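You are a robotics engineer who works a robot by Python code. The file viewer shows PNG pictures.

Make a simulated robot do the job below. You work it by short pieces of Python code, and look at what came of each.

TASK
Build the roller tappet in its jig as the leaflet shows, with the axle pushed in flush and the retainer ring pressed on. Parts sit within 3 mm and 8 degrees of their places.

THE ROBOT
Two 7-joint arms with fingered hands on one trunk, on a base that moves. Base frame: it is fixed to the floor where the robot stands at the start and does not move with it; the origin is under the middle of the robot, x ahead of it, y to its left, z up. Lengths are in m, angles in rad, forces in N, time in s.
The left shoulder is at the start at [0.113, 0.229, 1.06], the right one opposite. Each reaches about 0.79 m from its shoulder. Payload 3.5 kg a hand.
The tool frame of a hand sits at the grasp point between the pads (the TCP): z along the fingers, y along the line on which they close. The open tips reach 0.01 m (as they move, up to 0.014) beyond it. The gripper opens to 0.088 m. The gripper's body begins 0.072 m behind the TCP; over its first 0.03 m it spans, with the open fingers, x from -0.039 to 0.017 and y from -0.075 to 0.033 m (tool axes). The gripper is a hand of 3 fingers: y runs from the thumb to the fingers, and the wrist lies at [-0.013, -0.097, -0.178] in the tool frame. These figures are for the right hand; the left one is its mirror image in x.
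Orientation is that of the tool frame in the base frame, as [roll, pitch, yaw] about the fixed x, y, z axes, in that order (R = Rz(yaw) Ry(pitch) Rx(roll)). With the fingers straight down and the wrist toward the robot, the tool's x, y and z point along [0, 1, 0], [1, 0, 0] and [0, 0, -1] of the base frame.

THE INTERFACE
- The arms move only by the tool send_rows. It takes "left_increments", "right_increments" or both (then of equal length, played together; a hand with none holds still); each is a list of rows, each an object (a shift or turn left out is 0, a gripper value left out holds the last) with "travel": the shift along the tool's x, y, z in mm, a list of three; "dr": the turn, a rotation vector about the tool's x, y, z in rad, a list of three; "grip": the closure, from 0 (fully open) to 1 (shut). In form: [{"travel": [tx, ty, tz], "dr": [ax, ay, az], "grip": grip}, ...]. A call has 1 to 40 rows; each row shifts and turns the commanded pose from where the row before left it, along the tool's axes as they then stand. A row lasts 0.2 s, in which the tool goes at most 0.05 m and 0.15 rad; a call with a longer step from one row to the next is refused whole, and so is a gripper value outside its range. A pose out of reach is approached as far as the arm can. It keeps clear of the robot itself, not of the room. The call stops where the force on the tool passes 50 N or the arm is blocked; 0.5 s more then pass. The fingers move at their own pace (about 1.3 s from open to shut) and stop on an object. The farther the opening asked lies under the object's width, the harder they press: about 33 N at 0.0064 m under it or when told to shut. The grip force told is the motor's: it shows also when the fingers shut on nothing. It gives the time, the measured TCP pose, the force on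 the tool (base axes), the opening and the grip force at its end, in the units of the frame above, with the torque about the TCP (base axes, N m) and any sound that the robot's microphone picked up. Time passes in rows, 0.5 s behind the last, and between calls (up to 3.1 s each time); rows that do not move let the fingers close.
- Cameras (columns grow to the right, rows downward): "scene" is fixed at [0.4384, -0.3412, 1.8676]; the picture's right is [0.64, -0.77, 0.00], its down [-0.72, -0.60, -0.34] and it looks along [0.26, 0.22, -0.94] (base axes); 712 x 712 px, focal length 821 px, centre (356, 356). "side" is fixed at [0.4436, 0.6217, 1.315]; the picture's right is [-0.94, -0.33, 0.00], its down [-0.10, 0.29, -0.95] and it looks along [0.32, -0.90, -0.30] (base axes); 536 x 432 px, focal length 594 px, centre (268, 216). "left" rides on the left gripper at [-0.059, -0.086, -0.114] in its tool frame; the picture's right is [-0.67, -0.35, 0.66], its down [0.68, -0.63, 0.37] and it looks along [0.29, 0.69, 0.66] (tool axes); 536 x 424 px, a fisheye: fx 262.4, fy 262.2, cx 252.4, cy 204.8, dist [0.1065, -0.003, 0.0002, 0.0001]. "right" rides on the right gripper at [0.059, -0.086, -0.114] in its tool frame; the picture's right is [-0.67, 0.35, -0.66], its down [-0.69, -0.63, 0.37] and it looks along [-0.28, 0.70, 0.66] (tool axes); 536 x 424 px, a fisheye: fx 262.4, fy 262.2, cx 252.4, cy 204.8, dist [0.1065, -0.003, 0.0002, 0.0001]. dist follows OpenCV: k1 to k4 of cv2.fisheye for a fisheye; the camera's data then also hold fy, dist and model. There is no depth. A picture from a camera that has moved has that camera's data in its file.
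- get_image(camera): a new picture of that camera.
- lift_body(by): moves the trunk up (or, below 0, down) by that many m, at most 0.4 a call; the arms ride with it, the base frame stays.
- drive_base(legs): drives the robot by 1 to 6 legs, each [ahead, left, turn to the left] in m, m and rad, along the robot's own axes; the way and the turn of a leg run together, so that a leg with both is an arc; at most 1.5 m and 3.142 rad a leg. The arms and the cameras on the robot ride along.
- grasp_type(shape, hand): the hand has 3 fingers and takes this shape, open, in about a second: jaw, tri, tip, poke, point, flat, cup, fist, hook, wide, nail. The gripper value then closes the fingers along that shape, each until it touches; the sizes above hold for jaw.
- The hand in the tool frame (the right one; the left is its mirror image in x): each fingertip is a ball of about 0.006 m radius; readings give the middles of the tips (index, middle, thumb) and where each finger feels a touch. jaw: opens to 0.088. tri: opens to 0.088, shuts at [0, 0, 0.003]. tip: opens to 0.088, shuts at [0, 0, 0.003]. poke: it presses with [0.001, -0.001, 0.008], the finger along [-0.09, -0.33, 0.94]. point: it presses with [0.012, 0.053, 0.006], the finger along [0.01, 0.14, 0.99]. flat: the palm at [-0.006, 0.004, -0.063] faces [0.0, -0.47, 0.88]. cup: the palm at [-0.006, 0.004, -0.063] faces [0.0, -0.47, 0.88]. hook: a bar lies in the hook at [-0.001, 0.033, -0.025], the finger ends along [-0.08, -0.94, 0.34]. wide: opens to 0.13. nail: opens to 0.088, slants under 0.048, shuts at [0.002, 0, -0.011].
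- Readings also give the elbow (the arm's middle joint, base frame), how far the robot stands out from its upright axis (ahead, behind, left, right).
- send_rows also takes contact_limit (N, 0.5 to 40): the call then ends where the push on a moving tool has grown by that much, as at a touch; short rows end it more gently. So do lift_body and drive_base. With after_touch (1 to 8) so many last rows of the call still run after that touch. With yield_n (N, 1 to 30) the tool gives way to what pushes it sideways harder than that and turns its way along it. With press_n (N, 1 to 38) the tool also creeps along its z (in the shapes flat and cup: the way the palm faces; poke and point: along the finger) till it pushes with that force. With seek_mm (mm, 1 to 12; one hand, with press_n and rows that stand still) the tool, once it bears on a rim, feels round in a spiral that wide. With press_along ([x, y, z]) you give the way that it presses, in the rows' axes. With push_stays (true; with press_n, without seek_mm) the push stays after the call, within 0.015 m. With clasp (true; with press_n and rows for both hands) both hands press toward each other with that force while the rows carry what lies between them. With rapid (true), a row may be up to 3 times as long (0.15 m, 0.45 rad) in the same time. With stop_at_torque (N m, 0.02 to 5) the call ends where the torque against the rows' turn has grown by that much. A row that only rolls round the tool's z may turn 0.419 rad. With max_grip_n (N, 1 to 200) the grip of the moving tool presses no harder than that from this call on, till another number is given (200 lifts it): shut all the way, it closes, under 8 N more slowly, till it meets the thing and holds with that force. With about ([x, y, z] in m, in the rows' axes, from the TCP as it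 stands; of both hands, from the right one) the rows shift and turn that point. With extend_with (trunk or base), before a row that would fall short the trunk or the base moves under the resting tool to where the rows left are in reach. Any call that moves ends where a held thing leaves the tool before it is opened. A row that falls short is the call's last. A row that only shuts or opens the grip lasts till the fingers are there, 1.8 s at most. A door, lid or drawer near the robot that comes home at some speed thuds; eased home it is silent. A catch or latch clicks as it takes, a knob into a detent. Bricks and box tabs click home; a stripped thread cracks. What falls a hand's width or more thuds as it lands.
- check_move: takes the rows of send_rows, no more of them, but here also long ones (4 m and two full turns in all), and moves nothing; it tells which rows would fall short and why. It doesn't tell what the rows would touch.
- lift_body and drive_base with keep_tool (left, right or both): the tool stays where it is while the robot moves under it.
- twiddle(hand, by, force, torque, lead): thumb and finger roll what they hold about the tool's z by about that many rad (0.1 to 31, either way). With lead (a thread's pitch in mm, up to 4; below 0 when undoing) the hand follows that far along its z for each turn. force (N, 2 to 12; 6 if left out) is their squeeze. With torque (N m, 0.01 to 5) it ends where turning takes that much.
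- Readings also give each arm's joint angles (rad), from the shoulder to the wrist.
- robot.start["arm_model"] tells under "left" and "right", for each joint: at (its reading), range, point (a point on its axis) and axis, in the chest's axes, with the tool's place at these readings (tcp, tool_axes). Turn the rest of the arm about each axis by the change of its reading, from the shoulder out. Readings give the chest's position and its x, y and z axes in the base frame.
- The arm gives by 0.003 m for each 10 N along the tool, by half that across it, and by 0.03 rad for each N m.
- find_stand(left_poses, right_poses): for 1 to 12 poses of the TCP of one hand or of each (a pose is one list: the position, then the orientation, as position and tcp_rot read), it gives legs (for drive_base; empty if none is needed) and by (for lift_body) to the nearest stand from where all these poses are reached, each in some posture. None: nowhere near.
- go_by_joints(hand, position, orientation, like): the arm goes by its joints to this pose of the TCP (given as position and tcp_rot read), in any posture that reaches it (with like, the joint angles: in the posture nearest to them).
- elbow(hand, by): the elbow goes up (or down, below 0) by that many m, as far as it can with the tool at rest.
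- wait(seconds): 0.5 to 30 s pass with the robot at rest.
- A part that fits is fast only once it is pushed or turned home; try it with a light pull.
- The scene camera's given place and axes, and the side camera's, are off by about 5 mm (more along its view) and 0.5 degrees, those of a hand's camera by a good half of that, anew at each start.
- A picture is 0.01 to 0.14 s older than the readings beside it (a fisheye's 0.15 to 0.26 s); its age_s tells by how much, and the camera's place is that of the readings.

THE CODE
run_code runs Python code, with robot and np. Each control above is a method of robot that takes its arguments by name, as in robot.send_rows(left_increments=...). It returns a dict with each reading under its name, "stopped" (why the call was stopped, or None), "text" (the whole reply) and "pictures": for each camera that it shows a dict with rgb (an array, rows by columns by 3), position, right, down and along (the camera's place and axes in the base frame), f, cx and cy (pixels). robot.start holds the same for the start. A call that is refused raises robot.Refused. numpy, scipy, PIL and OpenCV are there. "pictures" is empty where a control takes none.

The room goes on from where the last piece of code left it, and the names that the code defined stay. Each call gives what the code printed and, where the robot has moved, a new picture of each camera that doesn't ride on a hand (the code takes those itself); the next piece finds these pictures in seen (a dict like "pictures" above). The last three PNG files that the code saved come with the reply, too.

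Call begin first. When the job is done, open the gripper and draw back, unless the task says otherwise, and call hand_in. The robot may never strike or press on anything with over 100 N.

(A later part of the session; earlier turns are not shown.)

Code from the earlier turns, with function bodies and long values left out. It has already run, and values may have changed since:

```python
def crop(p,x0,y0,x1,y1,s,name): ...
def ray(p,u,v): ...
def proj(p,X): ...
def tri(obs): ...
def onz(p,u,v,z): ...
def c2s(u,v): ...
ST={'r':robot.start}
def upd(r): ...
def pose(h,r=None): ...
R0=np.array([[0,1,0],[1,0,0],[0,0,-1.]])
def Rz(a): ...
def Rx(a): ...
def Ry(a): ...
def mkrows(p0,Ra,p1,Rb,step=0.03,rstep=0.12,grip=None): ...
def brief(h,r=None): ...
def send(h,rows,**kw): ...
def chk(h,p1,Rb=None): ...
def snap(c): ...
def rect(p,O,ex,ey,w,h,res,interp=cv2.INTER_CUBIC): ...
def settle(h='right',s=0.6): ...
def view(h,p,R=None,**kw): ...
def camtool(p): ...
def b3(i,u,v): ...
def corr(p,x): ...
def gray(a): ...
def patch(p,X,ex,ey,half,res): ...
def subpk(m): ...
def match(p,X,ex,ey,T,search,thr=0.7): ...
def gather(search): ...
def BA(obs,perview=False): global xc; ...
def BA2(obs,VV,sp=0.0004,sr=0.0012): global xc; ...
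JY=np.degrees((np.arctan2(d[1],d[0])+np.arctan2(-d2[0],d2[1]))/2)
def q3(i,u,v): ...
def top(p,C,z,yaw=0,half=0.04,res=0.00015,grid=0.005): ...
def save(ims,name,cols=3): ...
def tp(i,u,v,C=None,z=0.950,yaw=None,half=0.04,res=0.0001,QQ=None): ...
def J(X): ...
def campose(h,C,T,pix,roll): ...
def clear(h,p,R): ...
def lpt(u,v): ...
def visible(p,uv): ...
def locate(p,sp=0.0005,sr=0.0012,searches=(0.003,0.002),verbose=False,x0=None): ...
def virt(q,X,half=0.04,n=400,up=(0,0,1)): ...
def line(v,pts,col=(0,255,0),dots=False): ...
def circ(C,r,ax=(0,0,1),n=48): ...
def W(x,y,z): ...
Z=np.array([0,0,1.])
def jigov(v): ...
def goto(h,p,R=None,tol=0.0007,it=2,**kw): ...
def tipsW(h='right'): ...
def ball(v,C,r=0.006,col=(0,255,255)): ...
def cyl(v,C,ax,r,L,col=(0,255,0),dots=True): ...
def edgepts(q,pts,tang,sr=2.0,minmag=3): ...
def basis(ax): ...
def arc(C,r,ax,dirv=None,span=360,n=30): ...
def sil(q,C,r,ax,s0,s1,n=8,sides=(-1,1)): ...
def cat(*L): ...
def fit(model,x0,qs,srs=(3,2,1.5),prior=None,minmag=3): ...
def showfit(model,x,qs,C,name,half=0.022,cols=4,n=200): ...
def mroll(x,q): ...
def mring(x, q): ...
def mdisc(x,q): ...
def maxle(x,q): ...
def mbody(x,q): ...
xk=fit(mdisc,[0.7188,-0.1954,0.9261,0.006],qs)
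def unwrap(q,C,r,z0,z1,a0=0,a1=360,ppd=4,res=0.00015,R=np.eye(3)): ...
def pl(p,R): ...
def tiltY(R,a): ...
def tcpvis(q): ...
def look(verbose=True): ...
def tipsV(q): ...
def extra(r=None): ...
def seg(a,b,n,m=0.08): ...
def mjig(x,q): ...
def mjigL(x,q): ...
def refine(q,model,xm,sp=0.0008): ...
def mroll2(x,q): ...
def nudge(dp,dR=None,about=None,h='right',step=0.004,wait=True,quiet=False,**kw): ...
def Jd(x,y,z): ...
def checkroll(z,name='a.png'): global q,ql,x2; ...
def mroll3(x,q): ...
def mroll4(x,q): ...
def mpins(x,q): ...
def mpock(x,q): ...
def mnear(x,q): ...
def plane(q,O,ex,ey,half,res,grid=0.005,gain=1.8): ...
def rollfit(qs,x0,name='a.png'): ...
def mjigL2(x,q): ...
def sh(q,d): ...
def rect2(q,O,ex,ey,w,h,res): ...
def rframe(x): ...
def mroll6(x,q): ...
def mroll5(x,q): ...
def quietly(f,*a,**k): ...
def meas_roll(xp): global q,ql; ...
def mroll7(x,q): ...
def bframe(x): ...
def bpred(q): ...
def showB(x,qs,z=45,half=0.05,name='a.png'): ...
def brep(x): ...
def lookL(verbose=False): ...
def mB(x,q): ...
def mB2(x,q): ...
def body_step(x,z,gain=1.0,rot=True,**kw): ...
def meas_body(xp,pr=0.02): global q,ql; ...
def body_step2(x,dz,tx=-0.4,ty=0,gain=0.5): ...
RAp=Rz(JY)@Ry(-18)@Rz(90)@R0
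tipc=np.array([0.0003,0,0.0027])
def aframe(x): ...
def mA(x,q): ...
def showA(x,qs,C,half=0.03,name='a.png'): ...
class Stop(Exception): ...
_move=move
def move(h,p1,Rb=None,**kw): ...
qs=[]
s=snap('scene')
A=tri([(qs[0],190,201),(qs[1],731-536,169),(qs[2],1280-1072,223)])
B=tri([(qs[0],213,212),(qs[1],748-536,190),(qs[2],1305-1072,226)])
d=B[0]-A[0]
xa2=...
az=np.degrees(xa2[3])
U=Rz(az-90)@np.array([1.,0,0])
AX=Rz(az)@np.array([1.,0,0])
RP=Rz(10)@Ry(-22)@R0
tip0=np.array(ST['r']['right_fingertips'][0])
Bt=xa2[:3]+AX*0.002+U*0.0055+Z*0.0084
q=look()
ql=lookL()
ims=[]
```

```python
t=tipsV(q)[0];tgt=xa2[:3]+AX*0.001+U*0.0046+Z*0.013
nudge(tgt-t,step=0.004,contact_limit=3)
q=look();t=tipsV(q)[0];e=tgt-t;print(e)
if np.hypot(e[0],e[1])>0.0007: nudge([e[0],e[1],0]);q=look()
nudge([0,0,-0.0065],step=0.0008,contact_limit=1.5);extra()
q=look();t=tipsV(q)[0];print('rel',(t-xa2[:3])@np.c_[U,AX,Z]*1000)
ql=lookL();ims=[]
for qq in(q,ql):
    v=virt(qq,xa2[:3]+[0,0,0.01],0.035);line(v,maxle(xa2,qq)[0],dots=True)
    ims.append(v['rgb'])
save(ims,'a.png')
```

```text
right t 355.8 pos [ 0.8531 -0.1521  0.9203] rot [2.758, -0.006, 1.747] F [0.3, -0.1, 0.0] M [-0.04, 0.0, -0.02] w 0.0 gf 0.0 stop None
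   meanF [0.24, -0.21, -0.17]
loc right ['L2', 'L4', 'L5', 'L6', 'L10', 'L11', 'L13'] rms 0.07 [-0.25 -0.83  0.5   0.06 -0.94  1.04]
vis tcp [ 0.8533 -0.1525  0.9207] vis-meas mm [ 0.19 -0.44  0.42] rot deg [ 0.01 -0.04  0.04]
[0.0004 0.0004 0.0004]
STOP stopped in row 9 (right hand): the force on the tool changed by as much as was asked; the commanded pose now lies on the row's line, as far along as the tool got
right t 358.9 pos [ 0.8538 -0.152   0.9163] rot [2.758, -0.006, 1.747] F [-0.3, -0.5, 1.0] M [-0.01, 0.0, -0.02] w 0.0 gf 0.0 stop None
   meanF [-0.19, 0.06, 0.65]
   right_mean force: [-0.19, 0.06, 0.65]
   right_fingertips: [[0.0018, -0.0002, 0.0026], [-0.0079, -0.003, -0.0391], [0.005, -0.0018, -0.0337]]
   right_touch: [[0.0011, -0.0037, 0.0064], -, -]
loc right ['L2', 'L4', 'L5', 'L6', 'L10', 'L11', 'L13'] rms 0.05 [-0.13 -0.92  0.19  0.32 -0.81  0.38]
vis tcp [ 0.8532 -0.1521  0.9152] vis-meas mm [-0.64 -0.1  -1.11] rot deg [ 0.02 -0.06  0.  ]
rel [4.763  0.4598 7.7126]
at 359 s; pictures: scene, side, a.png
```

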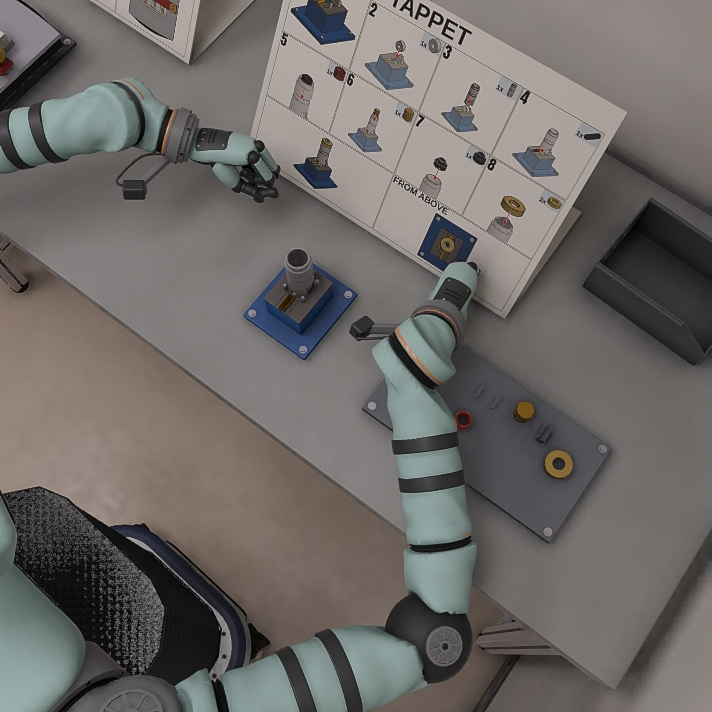

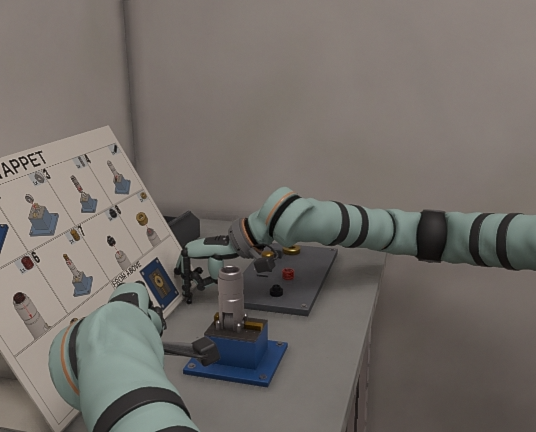

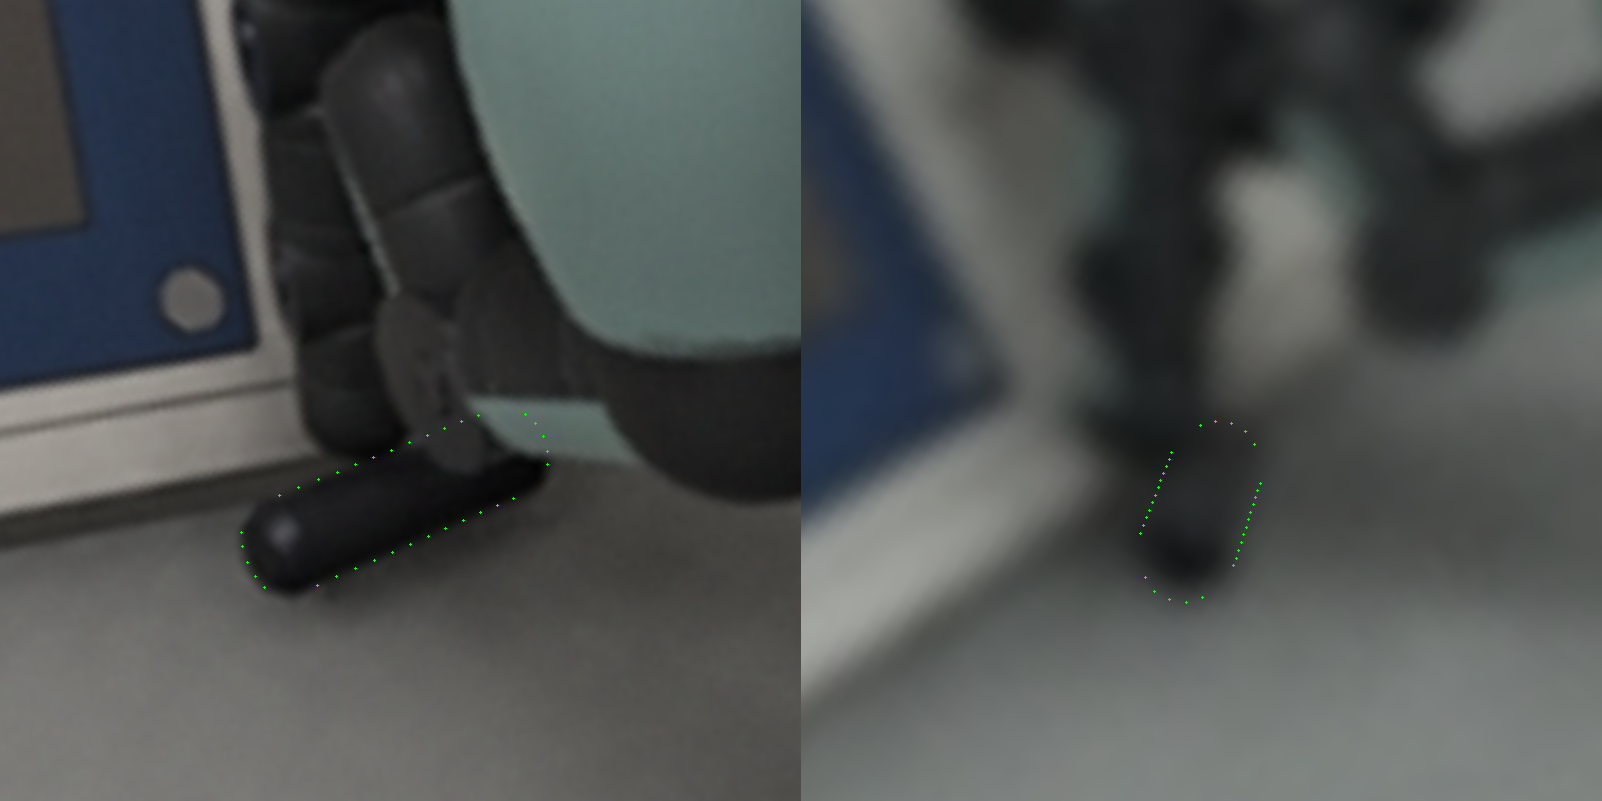

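```python
def maxle2(x,q):
    C=np.r_[x[:2],0.905];ax=Rz(np.degrees(x[2]))@[1,0,0];r,w=0.0042,0.030;d=q['position']-C
    return cat(sil(q,C,r,ax,w*.15,w*.38,8),arc(C+ax*w/2,r*.8,ax,-d,100,5))
ims=[];xc_=np.r_[xa2[:2],xa2[3]]
for k,dz in enumerate((0.0005,0.0002,0.0,-0.0003)):
    nudge(-U*0.005+Z*dz,step=0.0012,quiet=True)
    q=look(False);t=tipsV(q)[0]
    best=None
    xc_[:2]-=U[:2]*0.0026
    xc_=quietly(fit,maxle2,xc_,[q],(4,2.5,1.5),prior=[.003,.003,.05])
    print('tip',t,'axle',xc_,'rel',((t-np.r_[xc_[:2],0.905])@np.c_[U,AX,Z]*1000).round(1),ST['r']['right_mean force'],ST['r'].get('right_touch'))
    v=virt(q,np.r_[xc_[:2],0.91],0.03,200);line(v,maxle2(xc_,q)[0],dots=True);ims.append(v['rgb'])
save(ims,'a.png',4)
```

```text
tip [ 0.851  -0.1526  0.9128] axle [ 0.8477 -0.1534  1.9818] rel [ 3.3 -0.5  7.8] [-0.01, 0.37, 1.12] [[0.0013, -0.0009, 0.0071], None, None]
tip [ 0.8454 -0.1545  0.9129] axle [ 0.844  -0.1546  1.9575] rel [ 1.3 -0.4  7.9] [0.19, -0.17, 0.33] [[0.002, -0.0022, 0.0067], None, None]
tip [ 0.837  -0.1555  0.9152] axle [ 0.8407 -0.1559  1.9522] rel [-3.2  1.8 10.2] [0.11, -0.28, 0.16] None
tip [ 0.8319 -0.1573  0.9144] axle [ 0.8407 -0.1559  1.9469] rel [-8.7  2.1  9.4] [0.11, 0.08, 0.39] None
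at 367 s; pictures: scene, side, a.png
```

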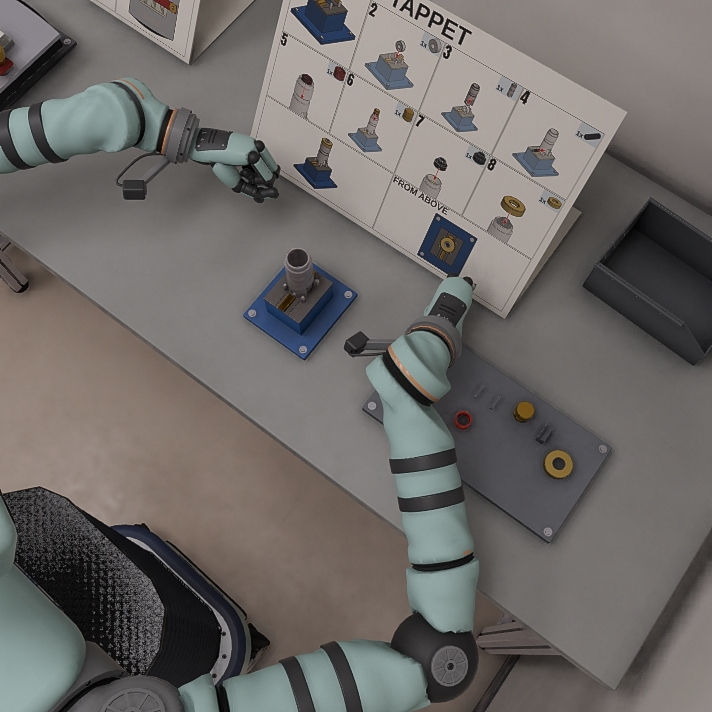

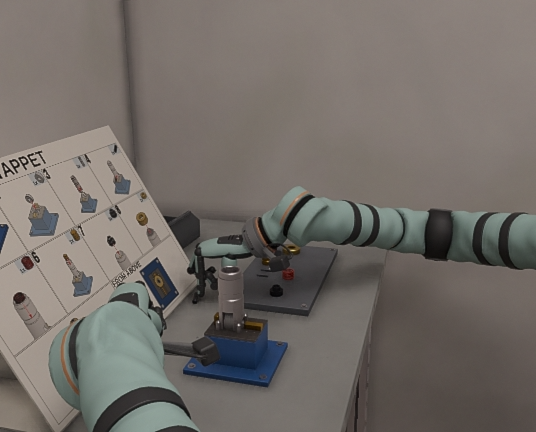

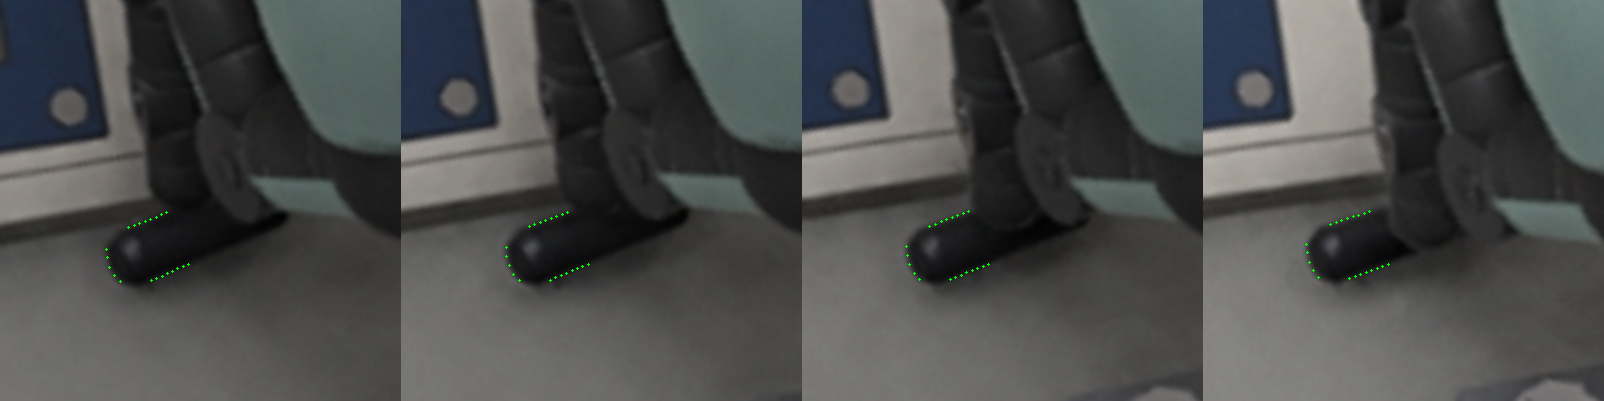

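```python
nudge([0,0,0.006],quiet=True,wait=False)
C=np.r_[xc_[:2],0.905];U=Rz(np.degrees(xc_[2])-90)@np.array([1.,0,0]);AX=Rz(np.degrees(xc_[2]))@np.array([1.,0,0])
settle();q=look(False);t=tipsV(q)[0]
nudge(C+U*0.0105+Z*0.015-t,step=0.004,quiet=True)
q=look(False);t=tipsV(q)[0]
nudge(C+U*0.0105+Z*0.004-t,step=0.0015,contact_limit=1.5)
ims=[]
for k in range(5):
    q=look(False);t=tipsV(q)[0]
    xc_=quietly(fit,maxle2,xc_,[q],(5,2.5,1.5),prior=[.003,.003,.05])
    rel=(t-np.r_[xc_[:2],0.905])@np.c_[U,AX,Z]
    print('tip',t,'axle',xc_,'rel',(rel*1000).round(1),ST['r']['right_mean force'],ST['r'].get('right_touch'))
    v=virt(q,np.r_[xc_[:2],0.91],0.03,160);line(v,maxle2(xc_,q)[0],dots=True);ims.append(v['rgb'])
    if xc_[0]<0.829 or k==4: break
    nudge(-U*0.004+Z*(0.004-rel[2])*0.6-AX*rel[1]*0.5,step=0.001,quiet=True);xc_[:2]-=U[:2]*0.003
save(ims,'a.png',5)
```

```text
right t 372.4 pos [ 0.8531 -0.1568  0.9121] rot [2.757, -0.007, 1.747] F [-0.7, -0.2, 0.5] M [0.01, 0.01, 0.0] w 0.0 gf 0.0 stop None
   meanF [-0.15, 0.04, 0.06]
tip [ 0.8505 -0.1532  0.9095] axle [ 0.8405 -0.1561  1.9349] rel [10.4 -1.1  4.5] [-0.15, 0.04, 0.06] None
tip [ 0.847  -0.1542  0.9084] axle [ 0.8371 -0.1576  1.9622] rel [10.5 -0.6  3.4] [0.15, -0.19, 0.13] None
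tip [ 0.8434 -0.1555  0.9084] axle [ 0.8335 -0.1588  1.9658] rel [10.5 -0.6  3.4] [0.5, 0.09, -0.12] None
tip [ 0.8393 -0.1572  0.9093] axle [ 0.8301 -0.1601  1.9521] rel [ 9.6 -0.7  4.3] [0.33, 0.27, -0.18] None
tip [ 0.8348 -0.158   0.9095] axle [ 0.8262 -0.1616  1.9434] rel [9.4 0.2 4.5] [-0.11, -0.01, 0.14] None
at 380 s; pictures: scene, side, a.png
```

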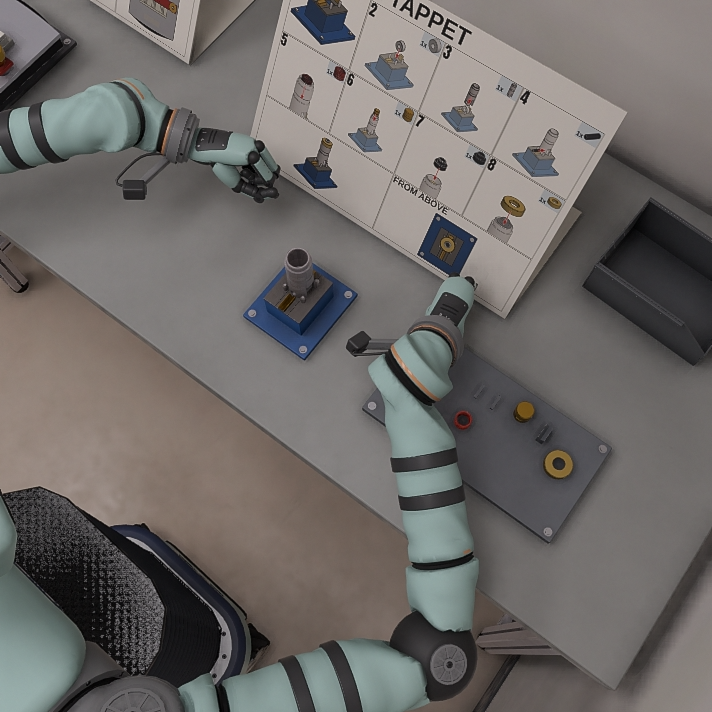

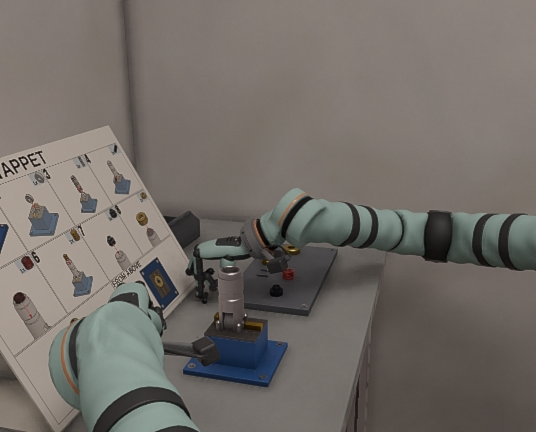

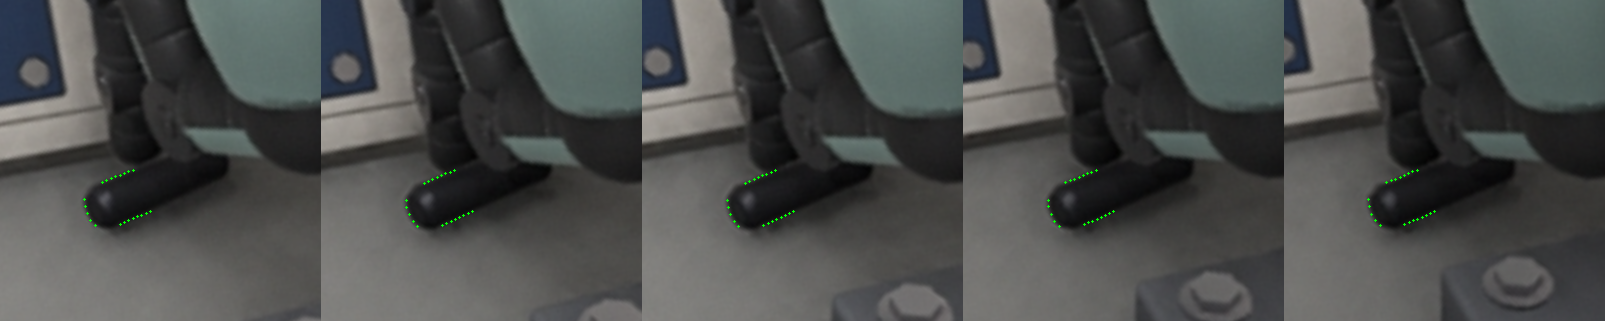

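```python
nudge(U*0.002+Z*0.012,step=0.003,quiet=True,wait=False)
move('right',[0.79,-0.175,0.975],Rz(21.5)@R0,quiet=True)
upd(robot.grasp_type(shape='tip',hand='right'));send('right',[{'grip':0.79}]);settle()
q1=look()
move('right',[0.822,-0.19,0.95],Rz(21.5)@R0,quiet=True);settle();q2=look()
xa3=fit(maxle,np.r_[xc_[:2],0.905,xc_[2],0.0042,0.030],[q1,q2],prior=[.003,.003,.0003,.1,.0002,.0005]);az=np.degrees(xa3[3]);print(az)
showfit(maxle,xa3,[q1,q2],xa3[:3],'a.png',0.035,n=260)
RK=Rz(az-90)@R0
goto('right',xa3[:3]+[0,0,0.022]-RK@tipc,RK,step=0.008,contact_limit=3)
q=look();mid=(tipsV(q)[0]+tipsV(q)[2])/2;e=xa3[:3]-mid;print(e)
nudge([e[0],e[1],e[2]+0.008],step=0.004,contact_limit=3)
q=look();mid=(tipsV(q)[0]+tipsV(q)[2])/2;e=xa3[:3]-mid;print(e)
nudge([e[0]*.7,e[1]*.7,0],quiet=True)
r=nudge([0,0,-0.008],step=0.001,contact_limit=2.5);extra()
q=look();print((tipsV(q)-xa3[:3])*1000)
```

```text
loc right ['j4', 't1', 't2', 'L2', 'L3', 'L4', 'L5', 'L10', 'L11', 'L13'] rms 0.07 [-0.9  -0.05 -0.4  -0.96 -1.39  0.71]
vis tcp [ 0.79   -0.1731  0.9758] vis-meas mm [-0.93  0.85  0.55] rot deg [-0.07  0.19 -0.03]
loc right ['j4', 't2', 'L2', 'L4', 'L6', 'L10', 'L11', 'L13'] rms 0.13 [ 0.03  0.69  0.03 -0.52 -2.72  0.03]
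vis tcp [ 0.8218 -0.1901  0.949 ] vis-meas mm [ 0.49  0.45 -1.61] rot deg [0.02 0.08 0.12]
fit n 74 med 0.07 [ 0.8265 -0.1619  0.905   1.9128  0.0042  0.0302]
109.59628206519548
right t 392.3 pos [ 0.8269 -0.1622  0.9293] rot [3.138, -0.007, 1.909] F [-0.2, -0.7, -0.2] M [-0.01, 0.04, -0.01] w 0.015 gf 0.1 stop None
loc right ['j4', 'L2', 'L4', 'L6', 'L10', 'L11', 'L13'] rms 0.07 [ 0.44  0.35 -0.37 -0.51 -0.4  -0.05]
vis tcp [ 0.8264 -0.1622  0.93  ] vis-meas mm [-0.46 -0.02  0.72] rot deg [ 0.05  0.08 -0.09]
[ 0.0003  0.0008 -0.022 ]
right t 394.1 pos [ 0.8281 -0.1623  0.9163] rot [3.138, -0.007, 1.909] F [-0.8, -0.4, -0.6] M [-0.01, -0.02, 0.01] w 0.015 gf 0.2 stop None
   meanF [-0.01, 0.32, 0.29]
loc right ['j4', 'L2', 'L4', 'L6', 'L10', 'L11', 'L13'] rms 0.06 [-0.57 -0.63 -0.48  0.14 -1.34 -0.4 ]
vis tcp [ 0.8272 -0.162   0.9162] vis-meas mm [-0.87  0.32 -0.05] rot deg [ 0.06  0.11 -0.05]
[-0.0005  0.0006 -0.0082]
STOP stopped in row 9 (right hand): the force on the tool changed by as much as was asked; the commanded pose now lies on the row's line, as far along as the tool got
right t 398.2 pos [ 0.825  -0.1605  0.9109] rot [3.138, -0.007, 1.909] F [0.2, -0.4, 0.0] M [0.02, -0.02, 0.0] w 0.0221 gf 0.0 stop None
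   meanF [-0.04, -0.14, -0.05]
   right_mean force: [-0.04, -0.14, -0.05]
   right_fingertips: [[0.0014, 0.0156, 0.0036], [-0.0075, -0.0031, -0.0397], [0.0, -0.0163, 0.0028]]
loc right ['j4', 'L2', 'L4', 'L6', 'L10', 'L11', 'L13'] rms 0.07 [ 0.99 -0.69 -0.16  0.2  -0.35  0.6 ]
vis tcp [ 0.8262 -0.1608  0.9106] vis-meas mm [ 1.18 -0.29 -0.26] rot deg [ 0.02  0.13 -0.09]
[[ 13.989    7.5879   2.1282]
 [ -0.6696  -7.3453  45.3281]
 [-15.6568  -4.2787   2.8683]]
at 398 s; pictures: scene, side, a.png
```

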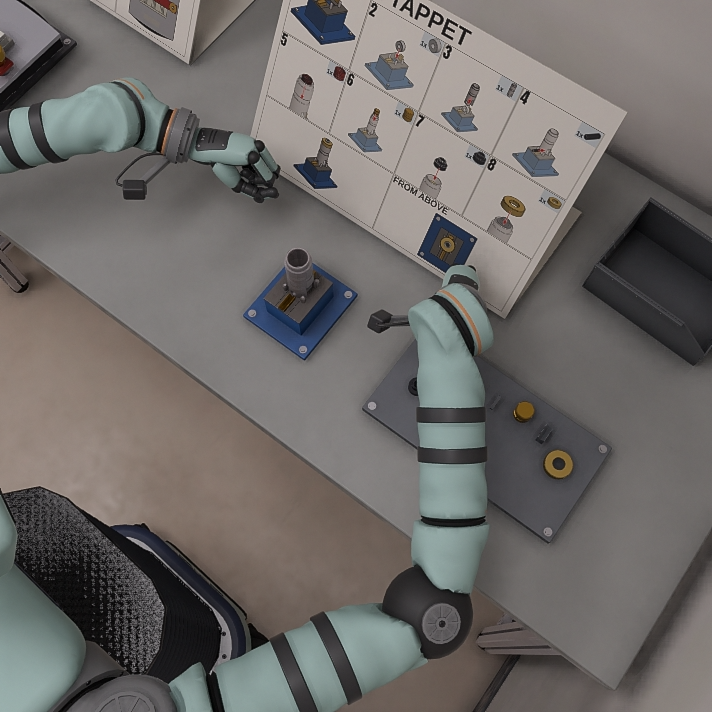

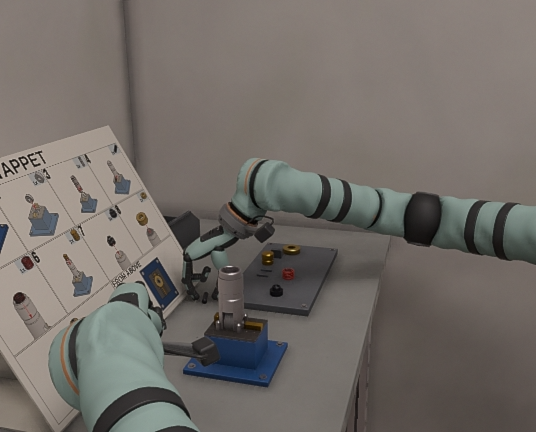

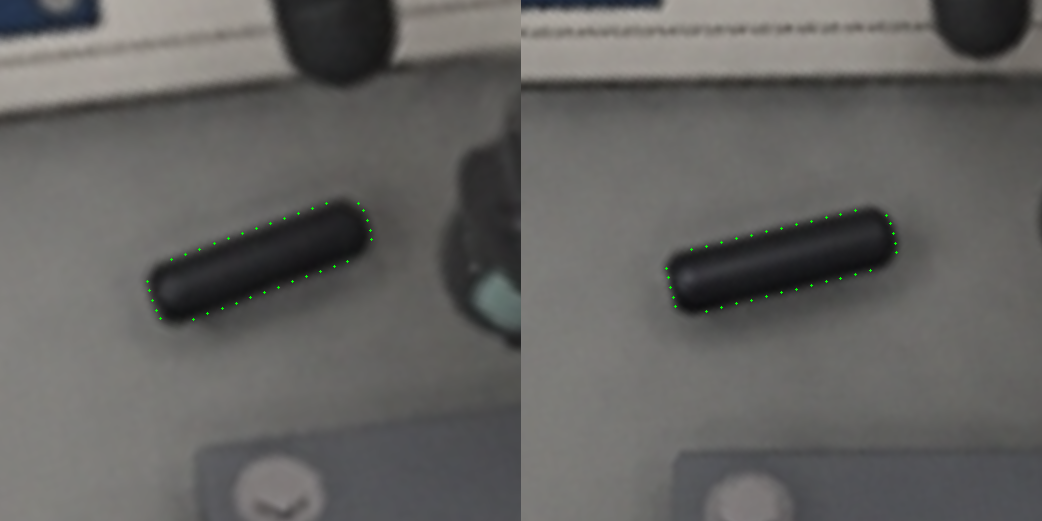

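```python
dn=[float(a) for a in pose('right')[1].T@[0,0,-1]]
r=send('right',[{'grip':1.0}],max_grip_n=5,press_n=3,press_along=dn);settle();brief('right');extra()
z0=pose('right')[0][2]
nudge([0,0,0.0045],step=0.0015);extra()
zc=z0+0.0045
try:
    move('right',[0.824,-0.125,zc],Rz(35)@R0,step=0.004,rstep=0.04,contact_limit=4);extra()
    move('right',[0.795,-0.102,zc],Rz(JY+90)@R0,step=0.004,rstep=0.04,contact_limit=4);settle();extra()
except Stop as e: print(e)
q=look();save([np.clip(virt(q,q['vp'],0.04)['rgb']*1.5,0,255).astype(np.uint8)],'a.png')
```

```text
right t 400.5 pos [ 0.825  -0.1601  0.9105] rot [3.138, -0.007, 1.909] F [0.7, 0.3, 3.1] M [0.01, -0.03, 0.0] w 0.0033 gf 5.6 stop None
   right_mean force: [0.97, -0.12, 2.76]
   right_fingertips: [[0.0011, 0.007, 0.0042], [-0.0071, -0.0028, -0.0473], [-0.0001, -0.009, 0.0014]]
   right_touch: [[0.0012, 0.0047, 0.0062], -, [0.0002, -0.0045, 0.0044]]
right t 402.0 pos [ 0.8268 -0.1608  0.9136] rot [3.138, -0.007, 1.909] F [-0.4, -0.2, -0.9] M [-0.02, 0.0, 0.02] w 0.0033 gf 4.9 stop None
   meanF [-0.27, 0.28, -0.2]
   right_mean force: [-0.27, 0.28, -0.2]
   right_fingertips: [[0.0004, 0.0069, 0.0027], [-0.0071, -0.0028, -0.0473], [-0.0001, -0.009, 0.0014]]
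   right_touch: [[0.0008, 0.0029, 0.0049], -, [-0.0004, -0.0036, 0.004]]
right t 404.5 pos [ 0.8227 -0.1263  0.9145] rot [-3.137, 0.001, 2.184] F [0.9, -0.2, -0.4] M [-0.01, 0.02, -0.01] w 0.0033 gf 5.1 stop None
   right_fingertips: [[0.0004, 0.0069, 0.0027], [-0.0071, -0.0028, -0.0473], [-0.0001, -0.009, 0.0014]]
   right_touch: [[0.0006, 0.003, 0.0048], -, [0.0003, -0.0034, 0.0041]]
right t 410.2 pos [ 0.7976 -0.1006  0.916 ] rot [3.141, -0.002, -3.08] F [0.2, -1.6, 1.8] M [-0.03, -0.03, 0.0] w 0.0 gf 5.4 stop None
   right_mean force: [0.45, -0.62, 2.37]
   right_fingertips: [[0.0014, 0.0033, 0.0026], [-0.0078, -0.0025, -0.048], [-0.0017, -0.0053, 0.003]]
loc right ['L0', 'L4', 'L7'] rms 0.16 [-0.79 -1.15  0.25  2.28  0.2   0.36]
vis tcp [ 0.7974 -0.1     0.9161] vis-meas mm [-0.13  0.79  0.16] rot deg [ 0.21  0.16 -0.03]
at 411 s; pictures: scene, side, a.png
```

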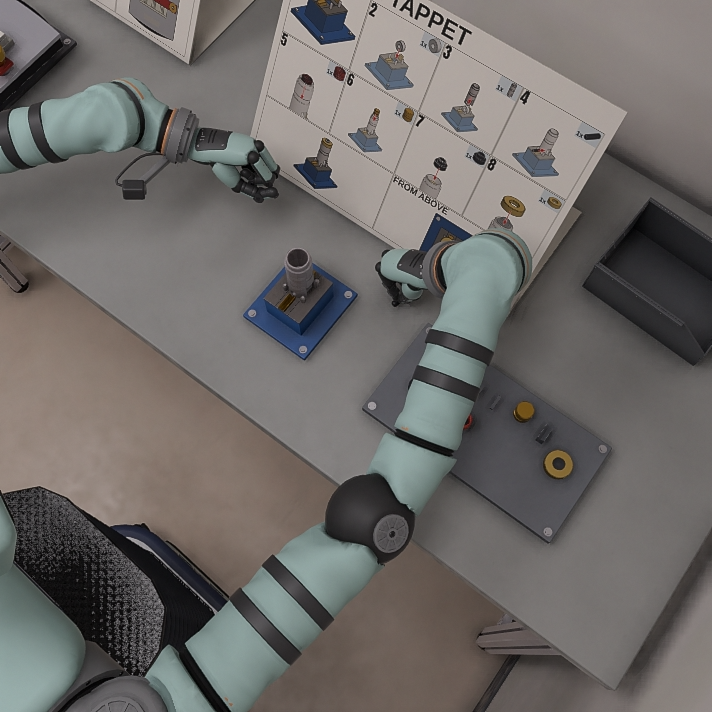

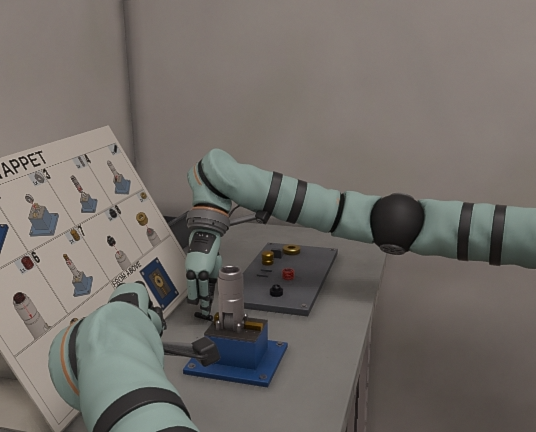

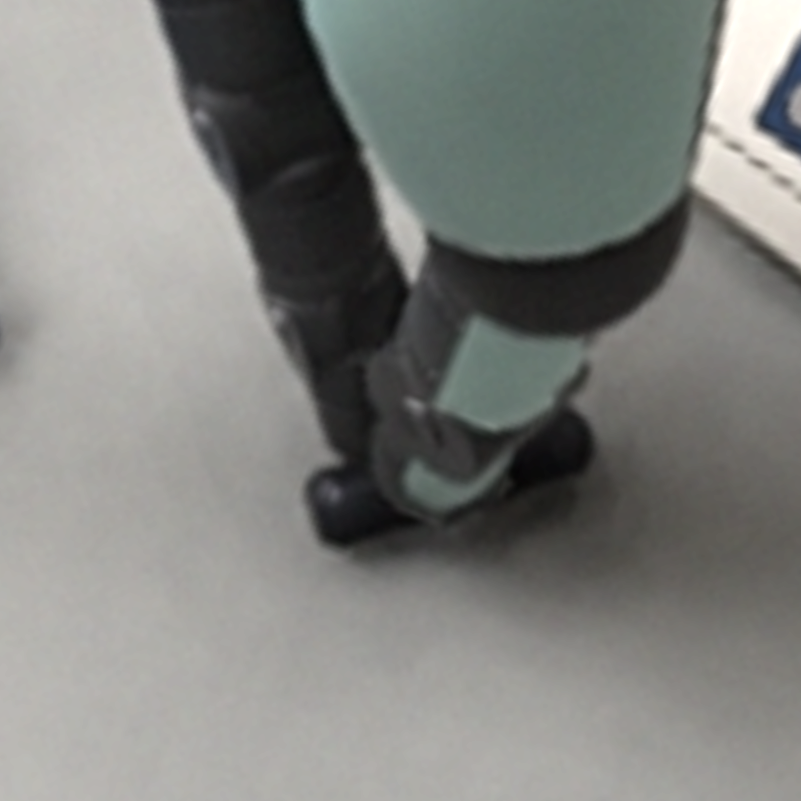

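```python
nudge([0,0,0.01],step=0.002,quiet=True,wait=False)
nudge([0,0,0.04],step=0.01,quiet=True,wait=False)
move('right',[0.79,-0.125,0.97],RAp,quiet=True)
upd(robot.grasp_type(shape='nail',hand='right'));send('right',[{'grip':0.79}]);settle();brief('right');extra()
q1=look()
move('right',[0.82,-0.11,0.96],Rz(-25)@RAp,quiet=True);settle();q2=look()
save([top(qq,[0.795,-0.10],0.905,0,0.04,0.0001) for qq in(q1,q2)],'a.png')
```

```text
Traceback (most recent call last):
  File "code76", line 2, in <module>
    nudge([0,0,0.01],step=0.002,quiet=True,wait=False)
    ~~~~~^^^^^^^^^^^^^^^^^^^^^^^^^^^^^^^^^^^^^^^^^^^^^
  File "code30", line 5, in nudge
    r=move(h,a+dR@(p-a)+np.array(dp),dR@R,step=step,rstep=0.06,quiet=True,**kw)
  File "code68", line 6, in move
    if r['stopped'] and 'left the tool' in r['stopped']: raise Stop(r['stopped'])
                                                         ^^^^^^^^^^^^^^^^^^^^^^^^
Stop: stopped in row 4 (right hand): the held thing left the tool; the commanded pose is now the measured one
at 412 s; pictures: scene, side
```

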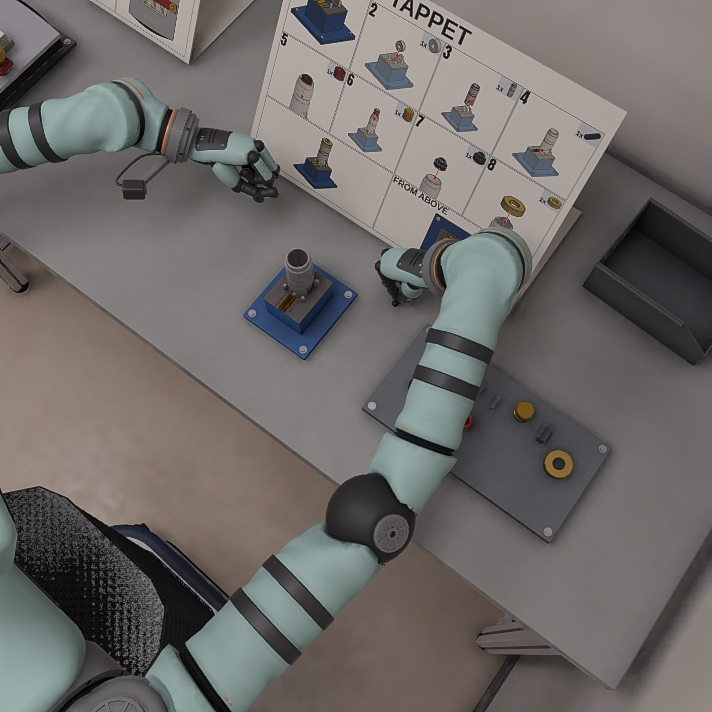

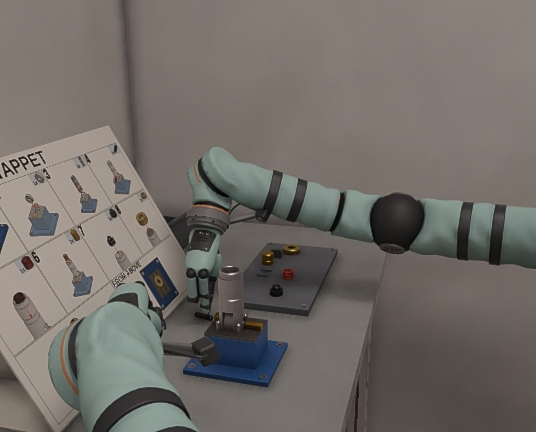

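```python
nudge([0,0,0.045],step=0.01,quiet=True,wait=False)
move('right',[0.79,-0.125,0.97],RAp,quiet=True)
upd(robot.grasp_type(shape='nail',hand='right'));send('right',[{'grip':0.79}]);settle();brief('right');extra()
q1=look()
move('right',[0.81,-0.11,0.96],Rz(-25)@RAp,quiet=True);settle();q2=look()
save([top(qq,[0.795,-0.10],0.905,0,0.04,0.0001) for qq in(q1,q2)],'a.png')
```

```text
right t 419.8 pos [ 0.7897 -0.1241  0.9705] rot [3.139, 0.315, -3.077] F [0.2, 0.6, -0.5] M [0.03, -0.04, -0.02] w 0.0195 gf 0.1 stop None
   right_mean force: [0.23, 0.2, -0.2]
   right_fingertips: [[0.0016, 0.0147, -0.0117], [-0.0068, -0.0033, -0.0387], [0.0008, -0.0158, -0.0125]]
loc right ['t2'] rms 0.05 [ 1.08  0.17  0.22 -0.08  0.67 -0.26]
vis tcp [ 0.789  -0.1234  0.9707] vis-meas mm [-0.66  0.67  0.17] rot deg [-0.01 -0.02  0.06]
loc right ['j4', 't2', 'L0', 'L6', 'L7', 'L8', 'L9', 'L12'] rms 0.15 [-0.13  0.37 -0.88 -0.44 -0.89  0.65]
vis tcp [ 0.8114 -0.1095  0.9604] vis-meas mm [ 1.07  0.86 -0.22] rot deg [0.19 0.04 0.04]
at 422 s; pictures: scene, side, a.png
```

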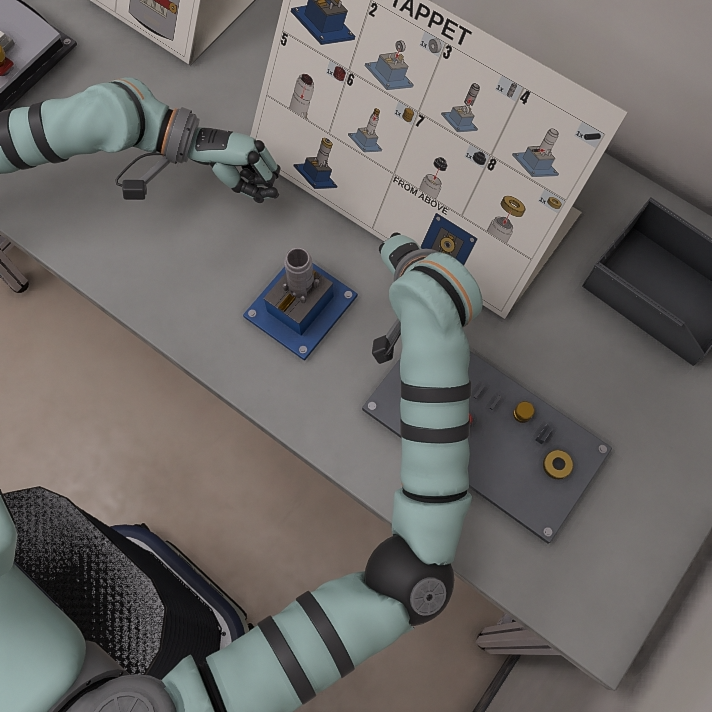

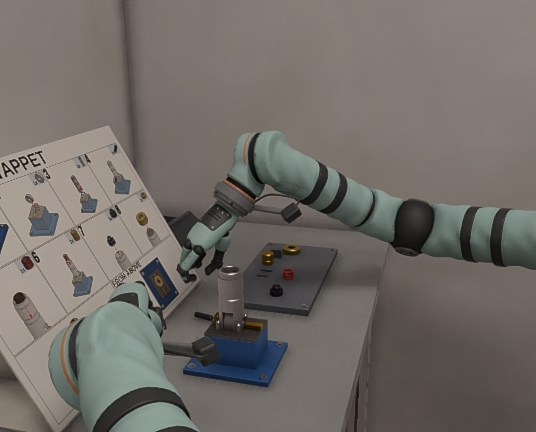

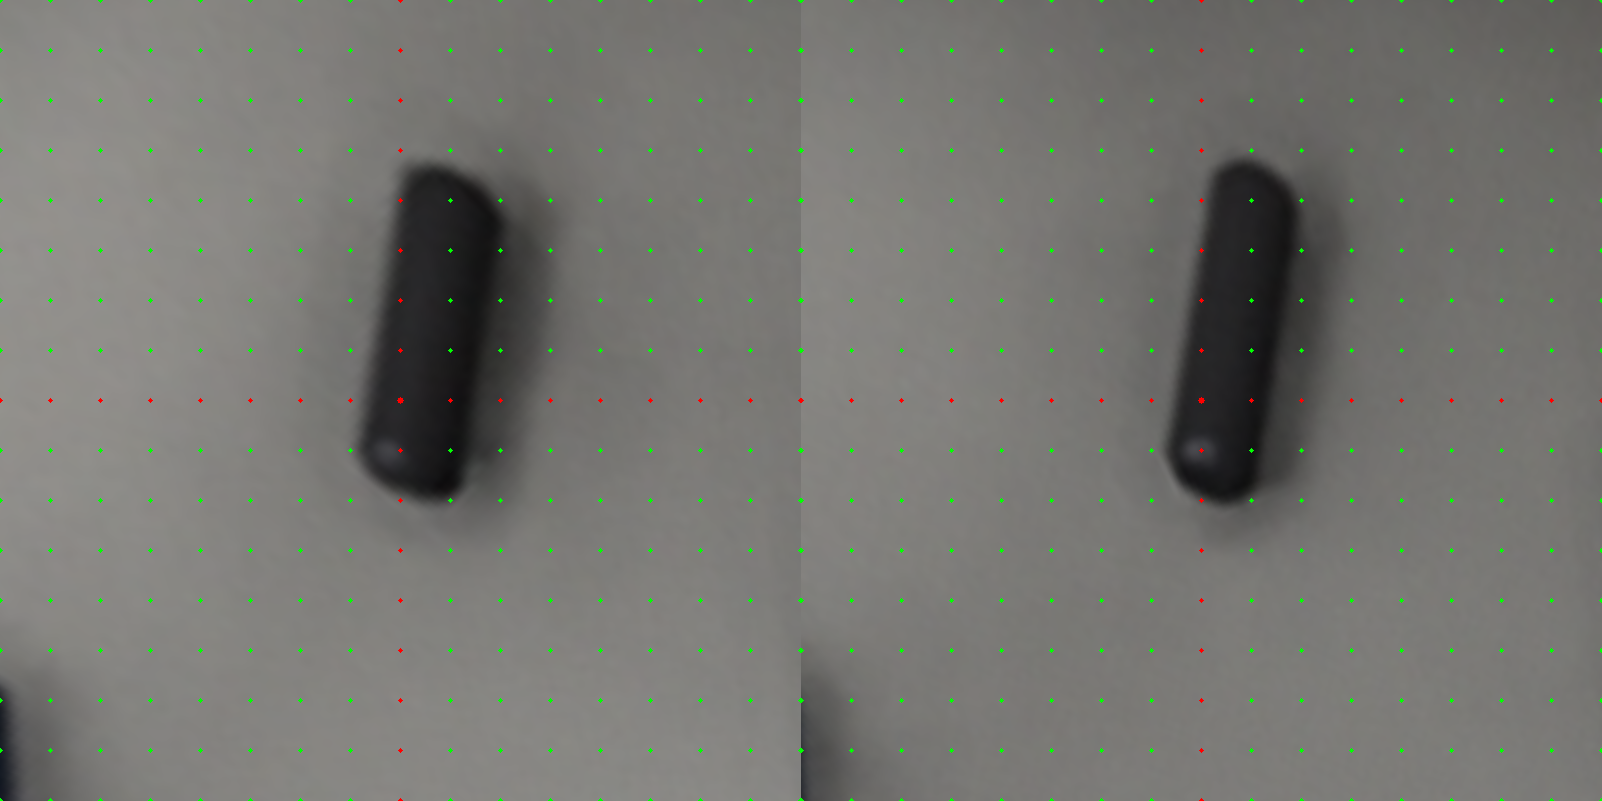

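```python
xa4=fit(maxle,np.r_[0.802,-0.103,0.905,np.radians(-8),0.0042,0.030],[q1,q2],prior=[.003,.003,.0003,.1,.0002,.0005]);az=np.degrees(xa4[3]);print(az)
RAp=Rz(JY)@Ry(-12)@Rz(90)@R0
RK=Rz(az-JY)@RAp;AX=Rz(az)@np.array([1.,0,0])
ft=np.array(ST['r']['right_fingertips']);tipn=(ft[0]+ft[2])/2
G=xa4[:3]-AX*0.001
goto('right',G+[0,0,0.024]-RK@tipn,RK,step=0.008,contact_limit=3)
q=look();mid=(tipsV(q)[0]+tipsV(q)[2])/2;e=G-mid;print(e)
nudge([e[0],e[1],e[2]+0.008],step=0.004,contact_limit=3)
q=look();mid=(tipsV(q)[0]+tipsV(q)[2])/2;e=G-mid;print(e)
nudge([e[0]*.7,e[1]*.7,0],quiet=True)
r=nudge([0,0,-0.008],step=0.001,contact_limit=2.5);extra()
q=look();print((tipsV(q)-xa4[:3])*1000)
v=virt(q,xa4[:3]+[0,0,0.005],0.04);line(v,maxle(xa4,q)[0],dots=True)
for t in tipsV(q): ball(v,t)
v['rgb']=np.clip(v['rgb']*1.6,0,255).astype(np.uint8)
save([v['rgb']],'a.png')
```

```text
fit n 74 med 0.07 [ 0.8013 -0.1033  0.9052 -0.161   0.0042  0.0299]
-9.221815803367733
right t 425.9 pos [ 0.8043 -0.1035  0.9175] rot [-3.139, 0.203, 2.98] F [0.3, 0.0, 0.4] M [0.01, 0.01, 0.0] w 0.0195 gf 0.1 stop None
loc right ['t2', 'L0', 'L4', 'L7', 'L9'] rms 0.14 [0.58 0.02 0.51 0.19 0.22 0.81]
vis tcp [ 0.8048 -0.1026  0.9172] vis-meas mm [ 0.53  0.87 -0.32] rot deg [ 0.05 -0.01 -0.08]
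[-0.0009 -0.0005 -0.0236]
right t 427.7 pos [ 0.8059 -0.1029  0.9006] rot [-3.139, 0.203, 2.981] F [0.2, 0.5, -0.3] M [-0.01, -0.01, 0.01] w 0.0195 gf 0.2 stop None
   meanF [-0.12, -0.22, -0.15]
loc right ['L0', 'L4', 'L7', 'L8', 'L9'] rms 0.14 [ 0.16  0.69  0.43 -1.04 -0.73  0.71]
vis tcp [ 0.8046 -0.1018  0.9015] vis-meas mm [-1.29  1.14  0.92] rot deg [ 0.1   0.05 -0.17]
[-0.0007 -0.0014 -0.008 ]
STOP stopped in row 9 (right hand): the force on the tool changed by as much as was asked; the commanded pose now lies on the row's line, as far along as the tool got
right t 431.7 pos [ 0.8038 -0.1033  0.8961] rot [-3.139, 0.203, 2.981] F [1.3, -0.3, 1.4] M [0.01, -0.01, 0.01] w 0.0192 gf 0.1 stop None
   meanF [0.01, 0.47, 1.98]
   right_mean force: [0.01, 0.47, 1.98]
   right_fingertips: [[0.0022, 0.0149, -0.0093], [-0.0068, -0.0033, -0.0387], [0.0008, -0.0158, -0.0125]]
   right_touch: [[0.0047, 0.0113, -0.0036], -, -]
loc right ['L0', 'L7', 'L8', 'L9'] rms 0.16 [ 0.44 -0.53 -0.13  0.93  0.56  0.01]
vis tcp [ 0.8042 -0.1031  0.897 ] vis-meas mm [0.36 0.22 0.89] rot deg [ 0.12  0.03 -0.1 ]
[[  1.3024  15.5506   0.4709]
 [  1.2253  -2.8623  31.0891]
 [ -2.9598 -14.8581   3.904 ]]
at 432 s; pictures: scene, side, a.png
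```

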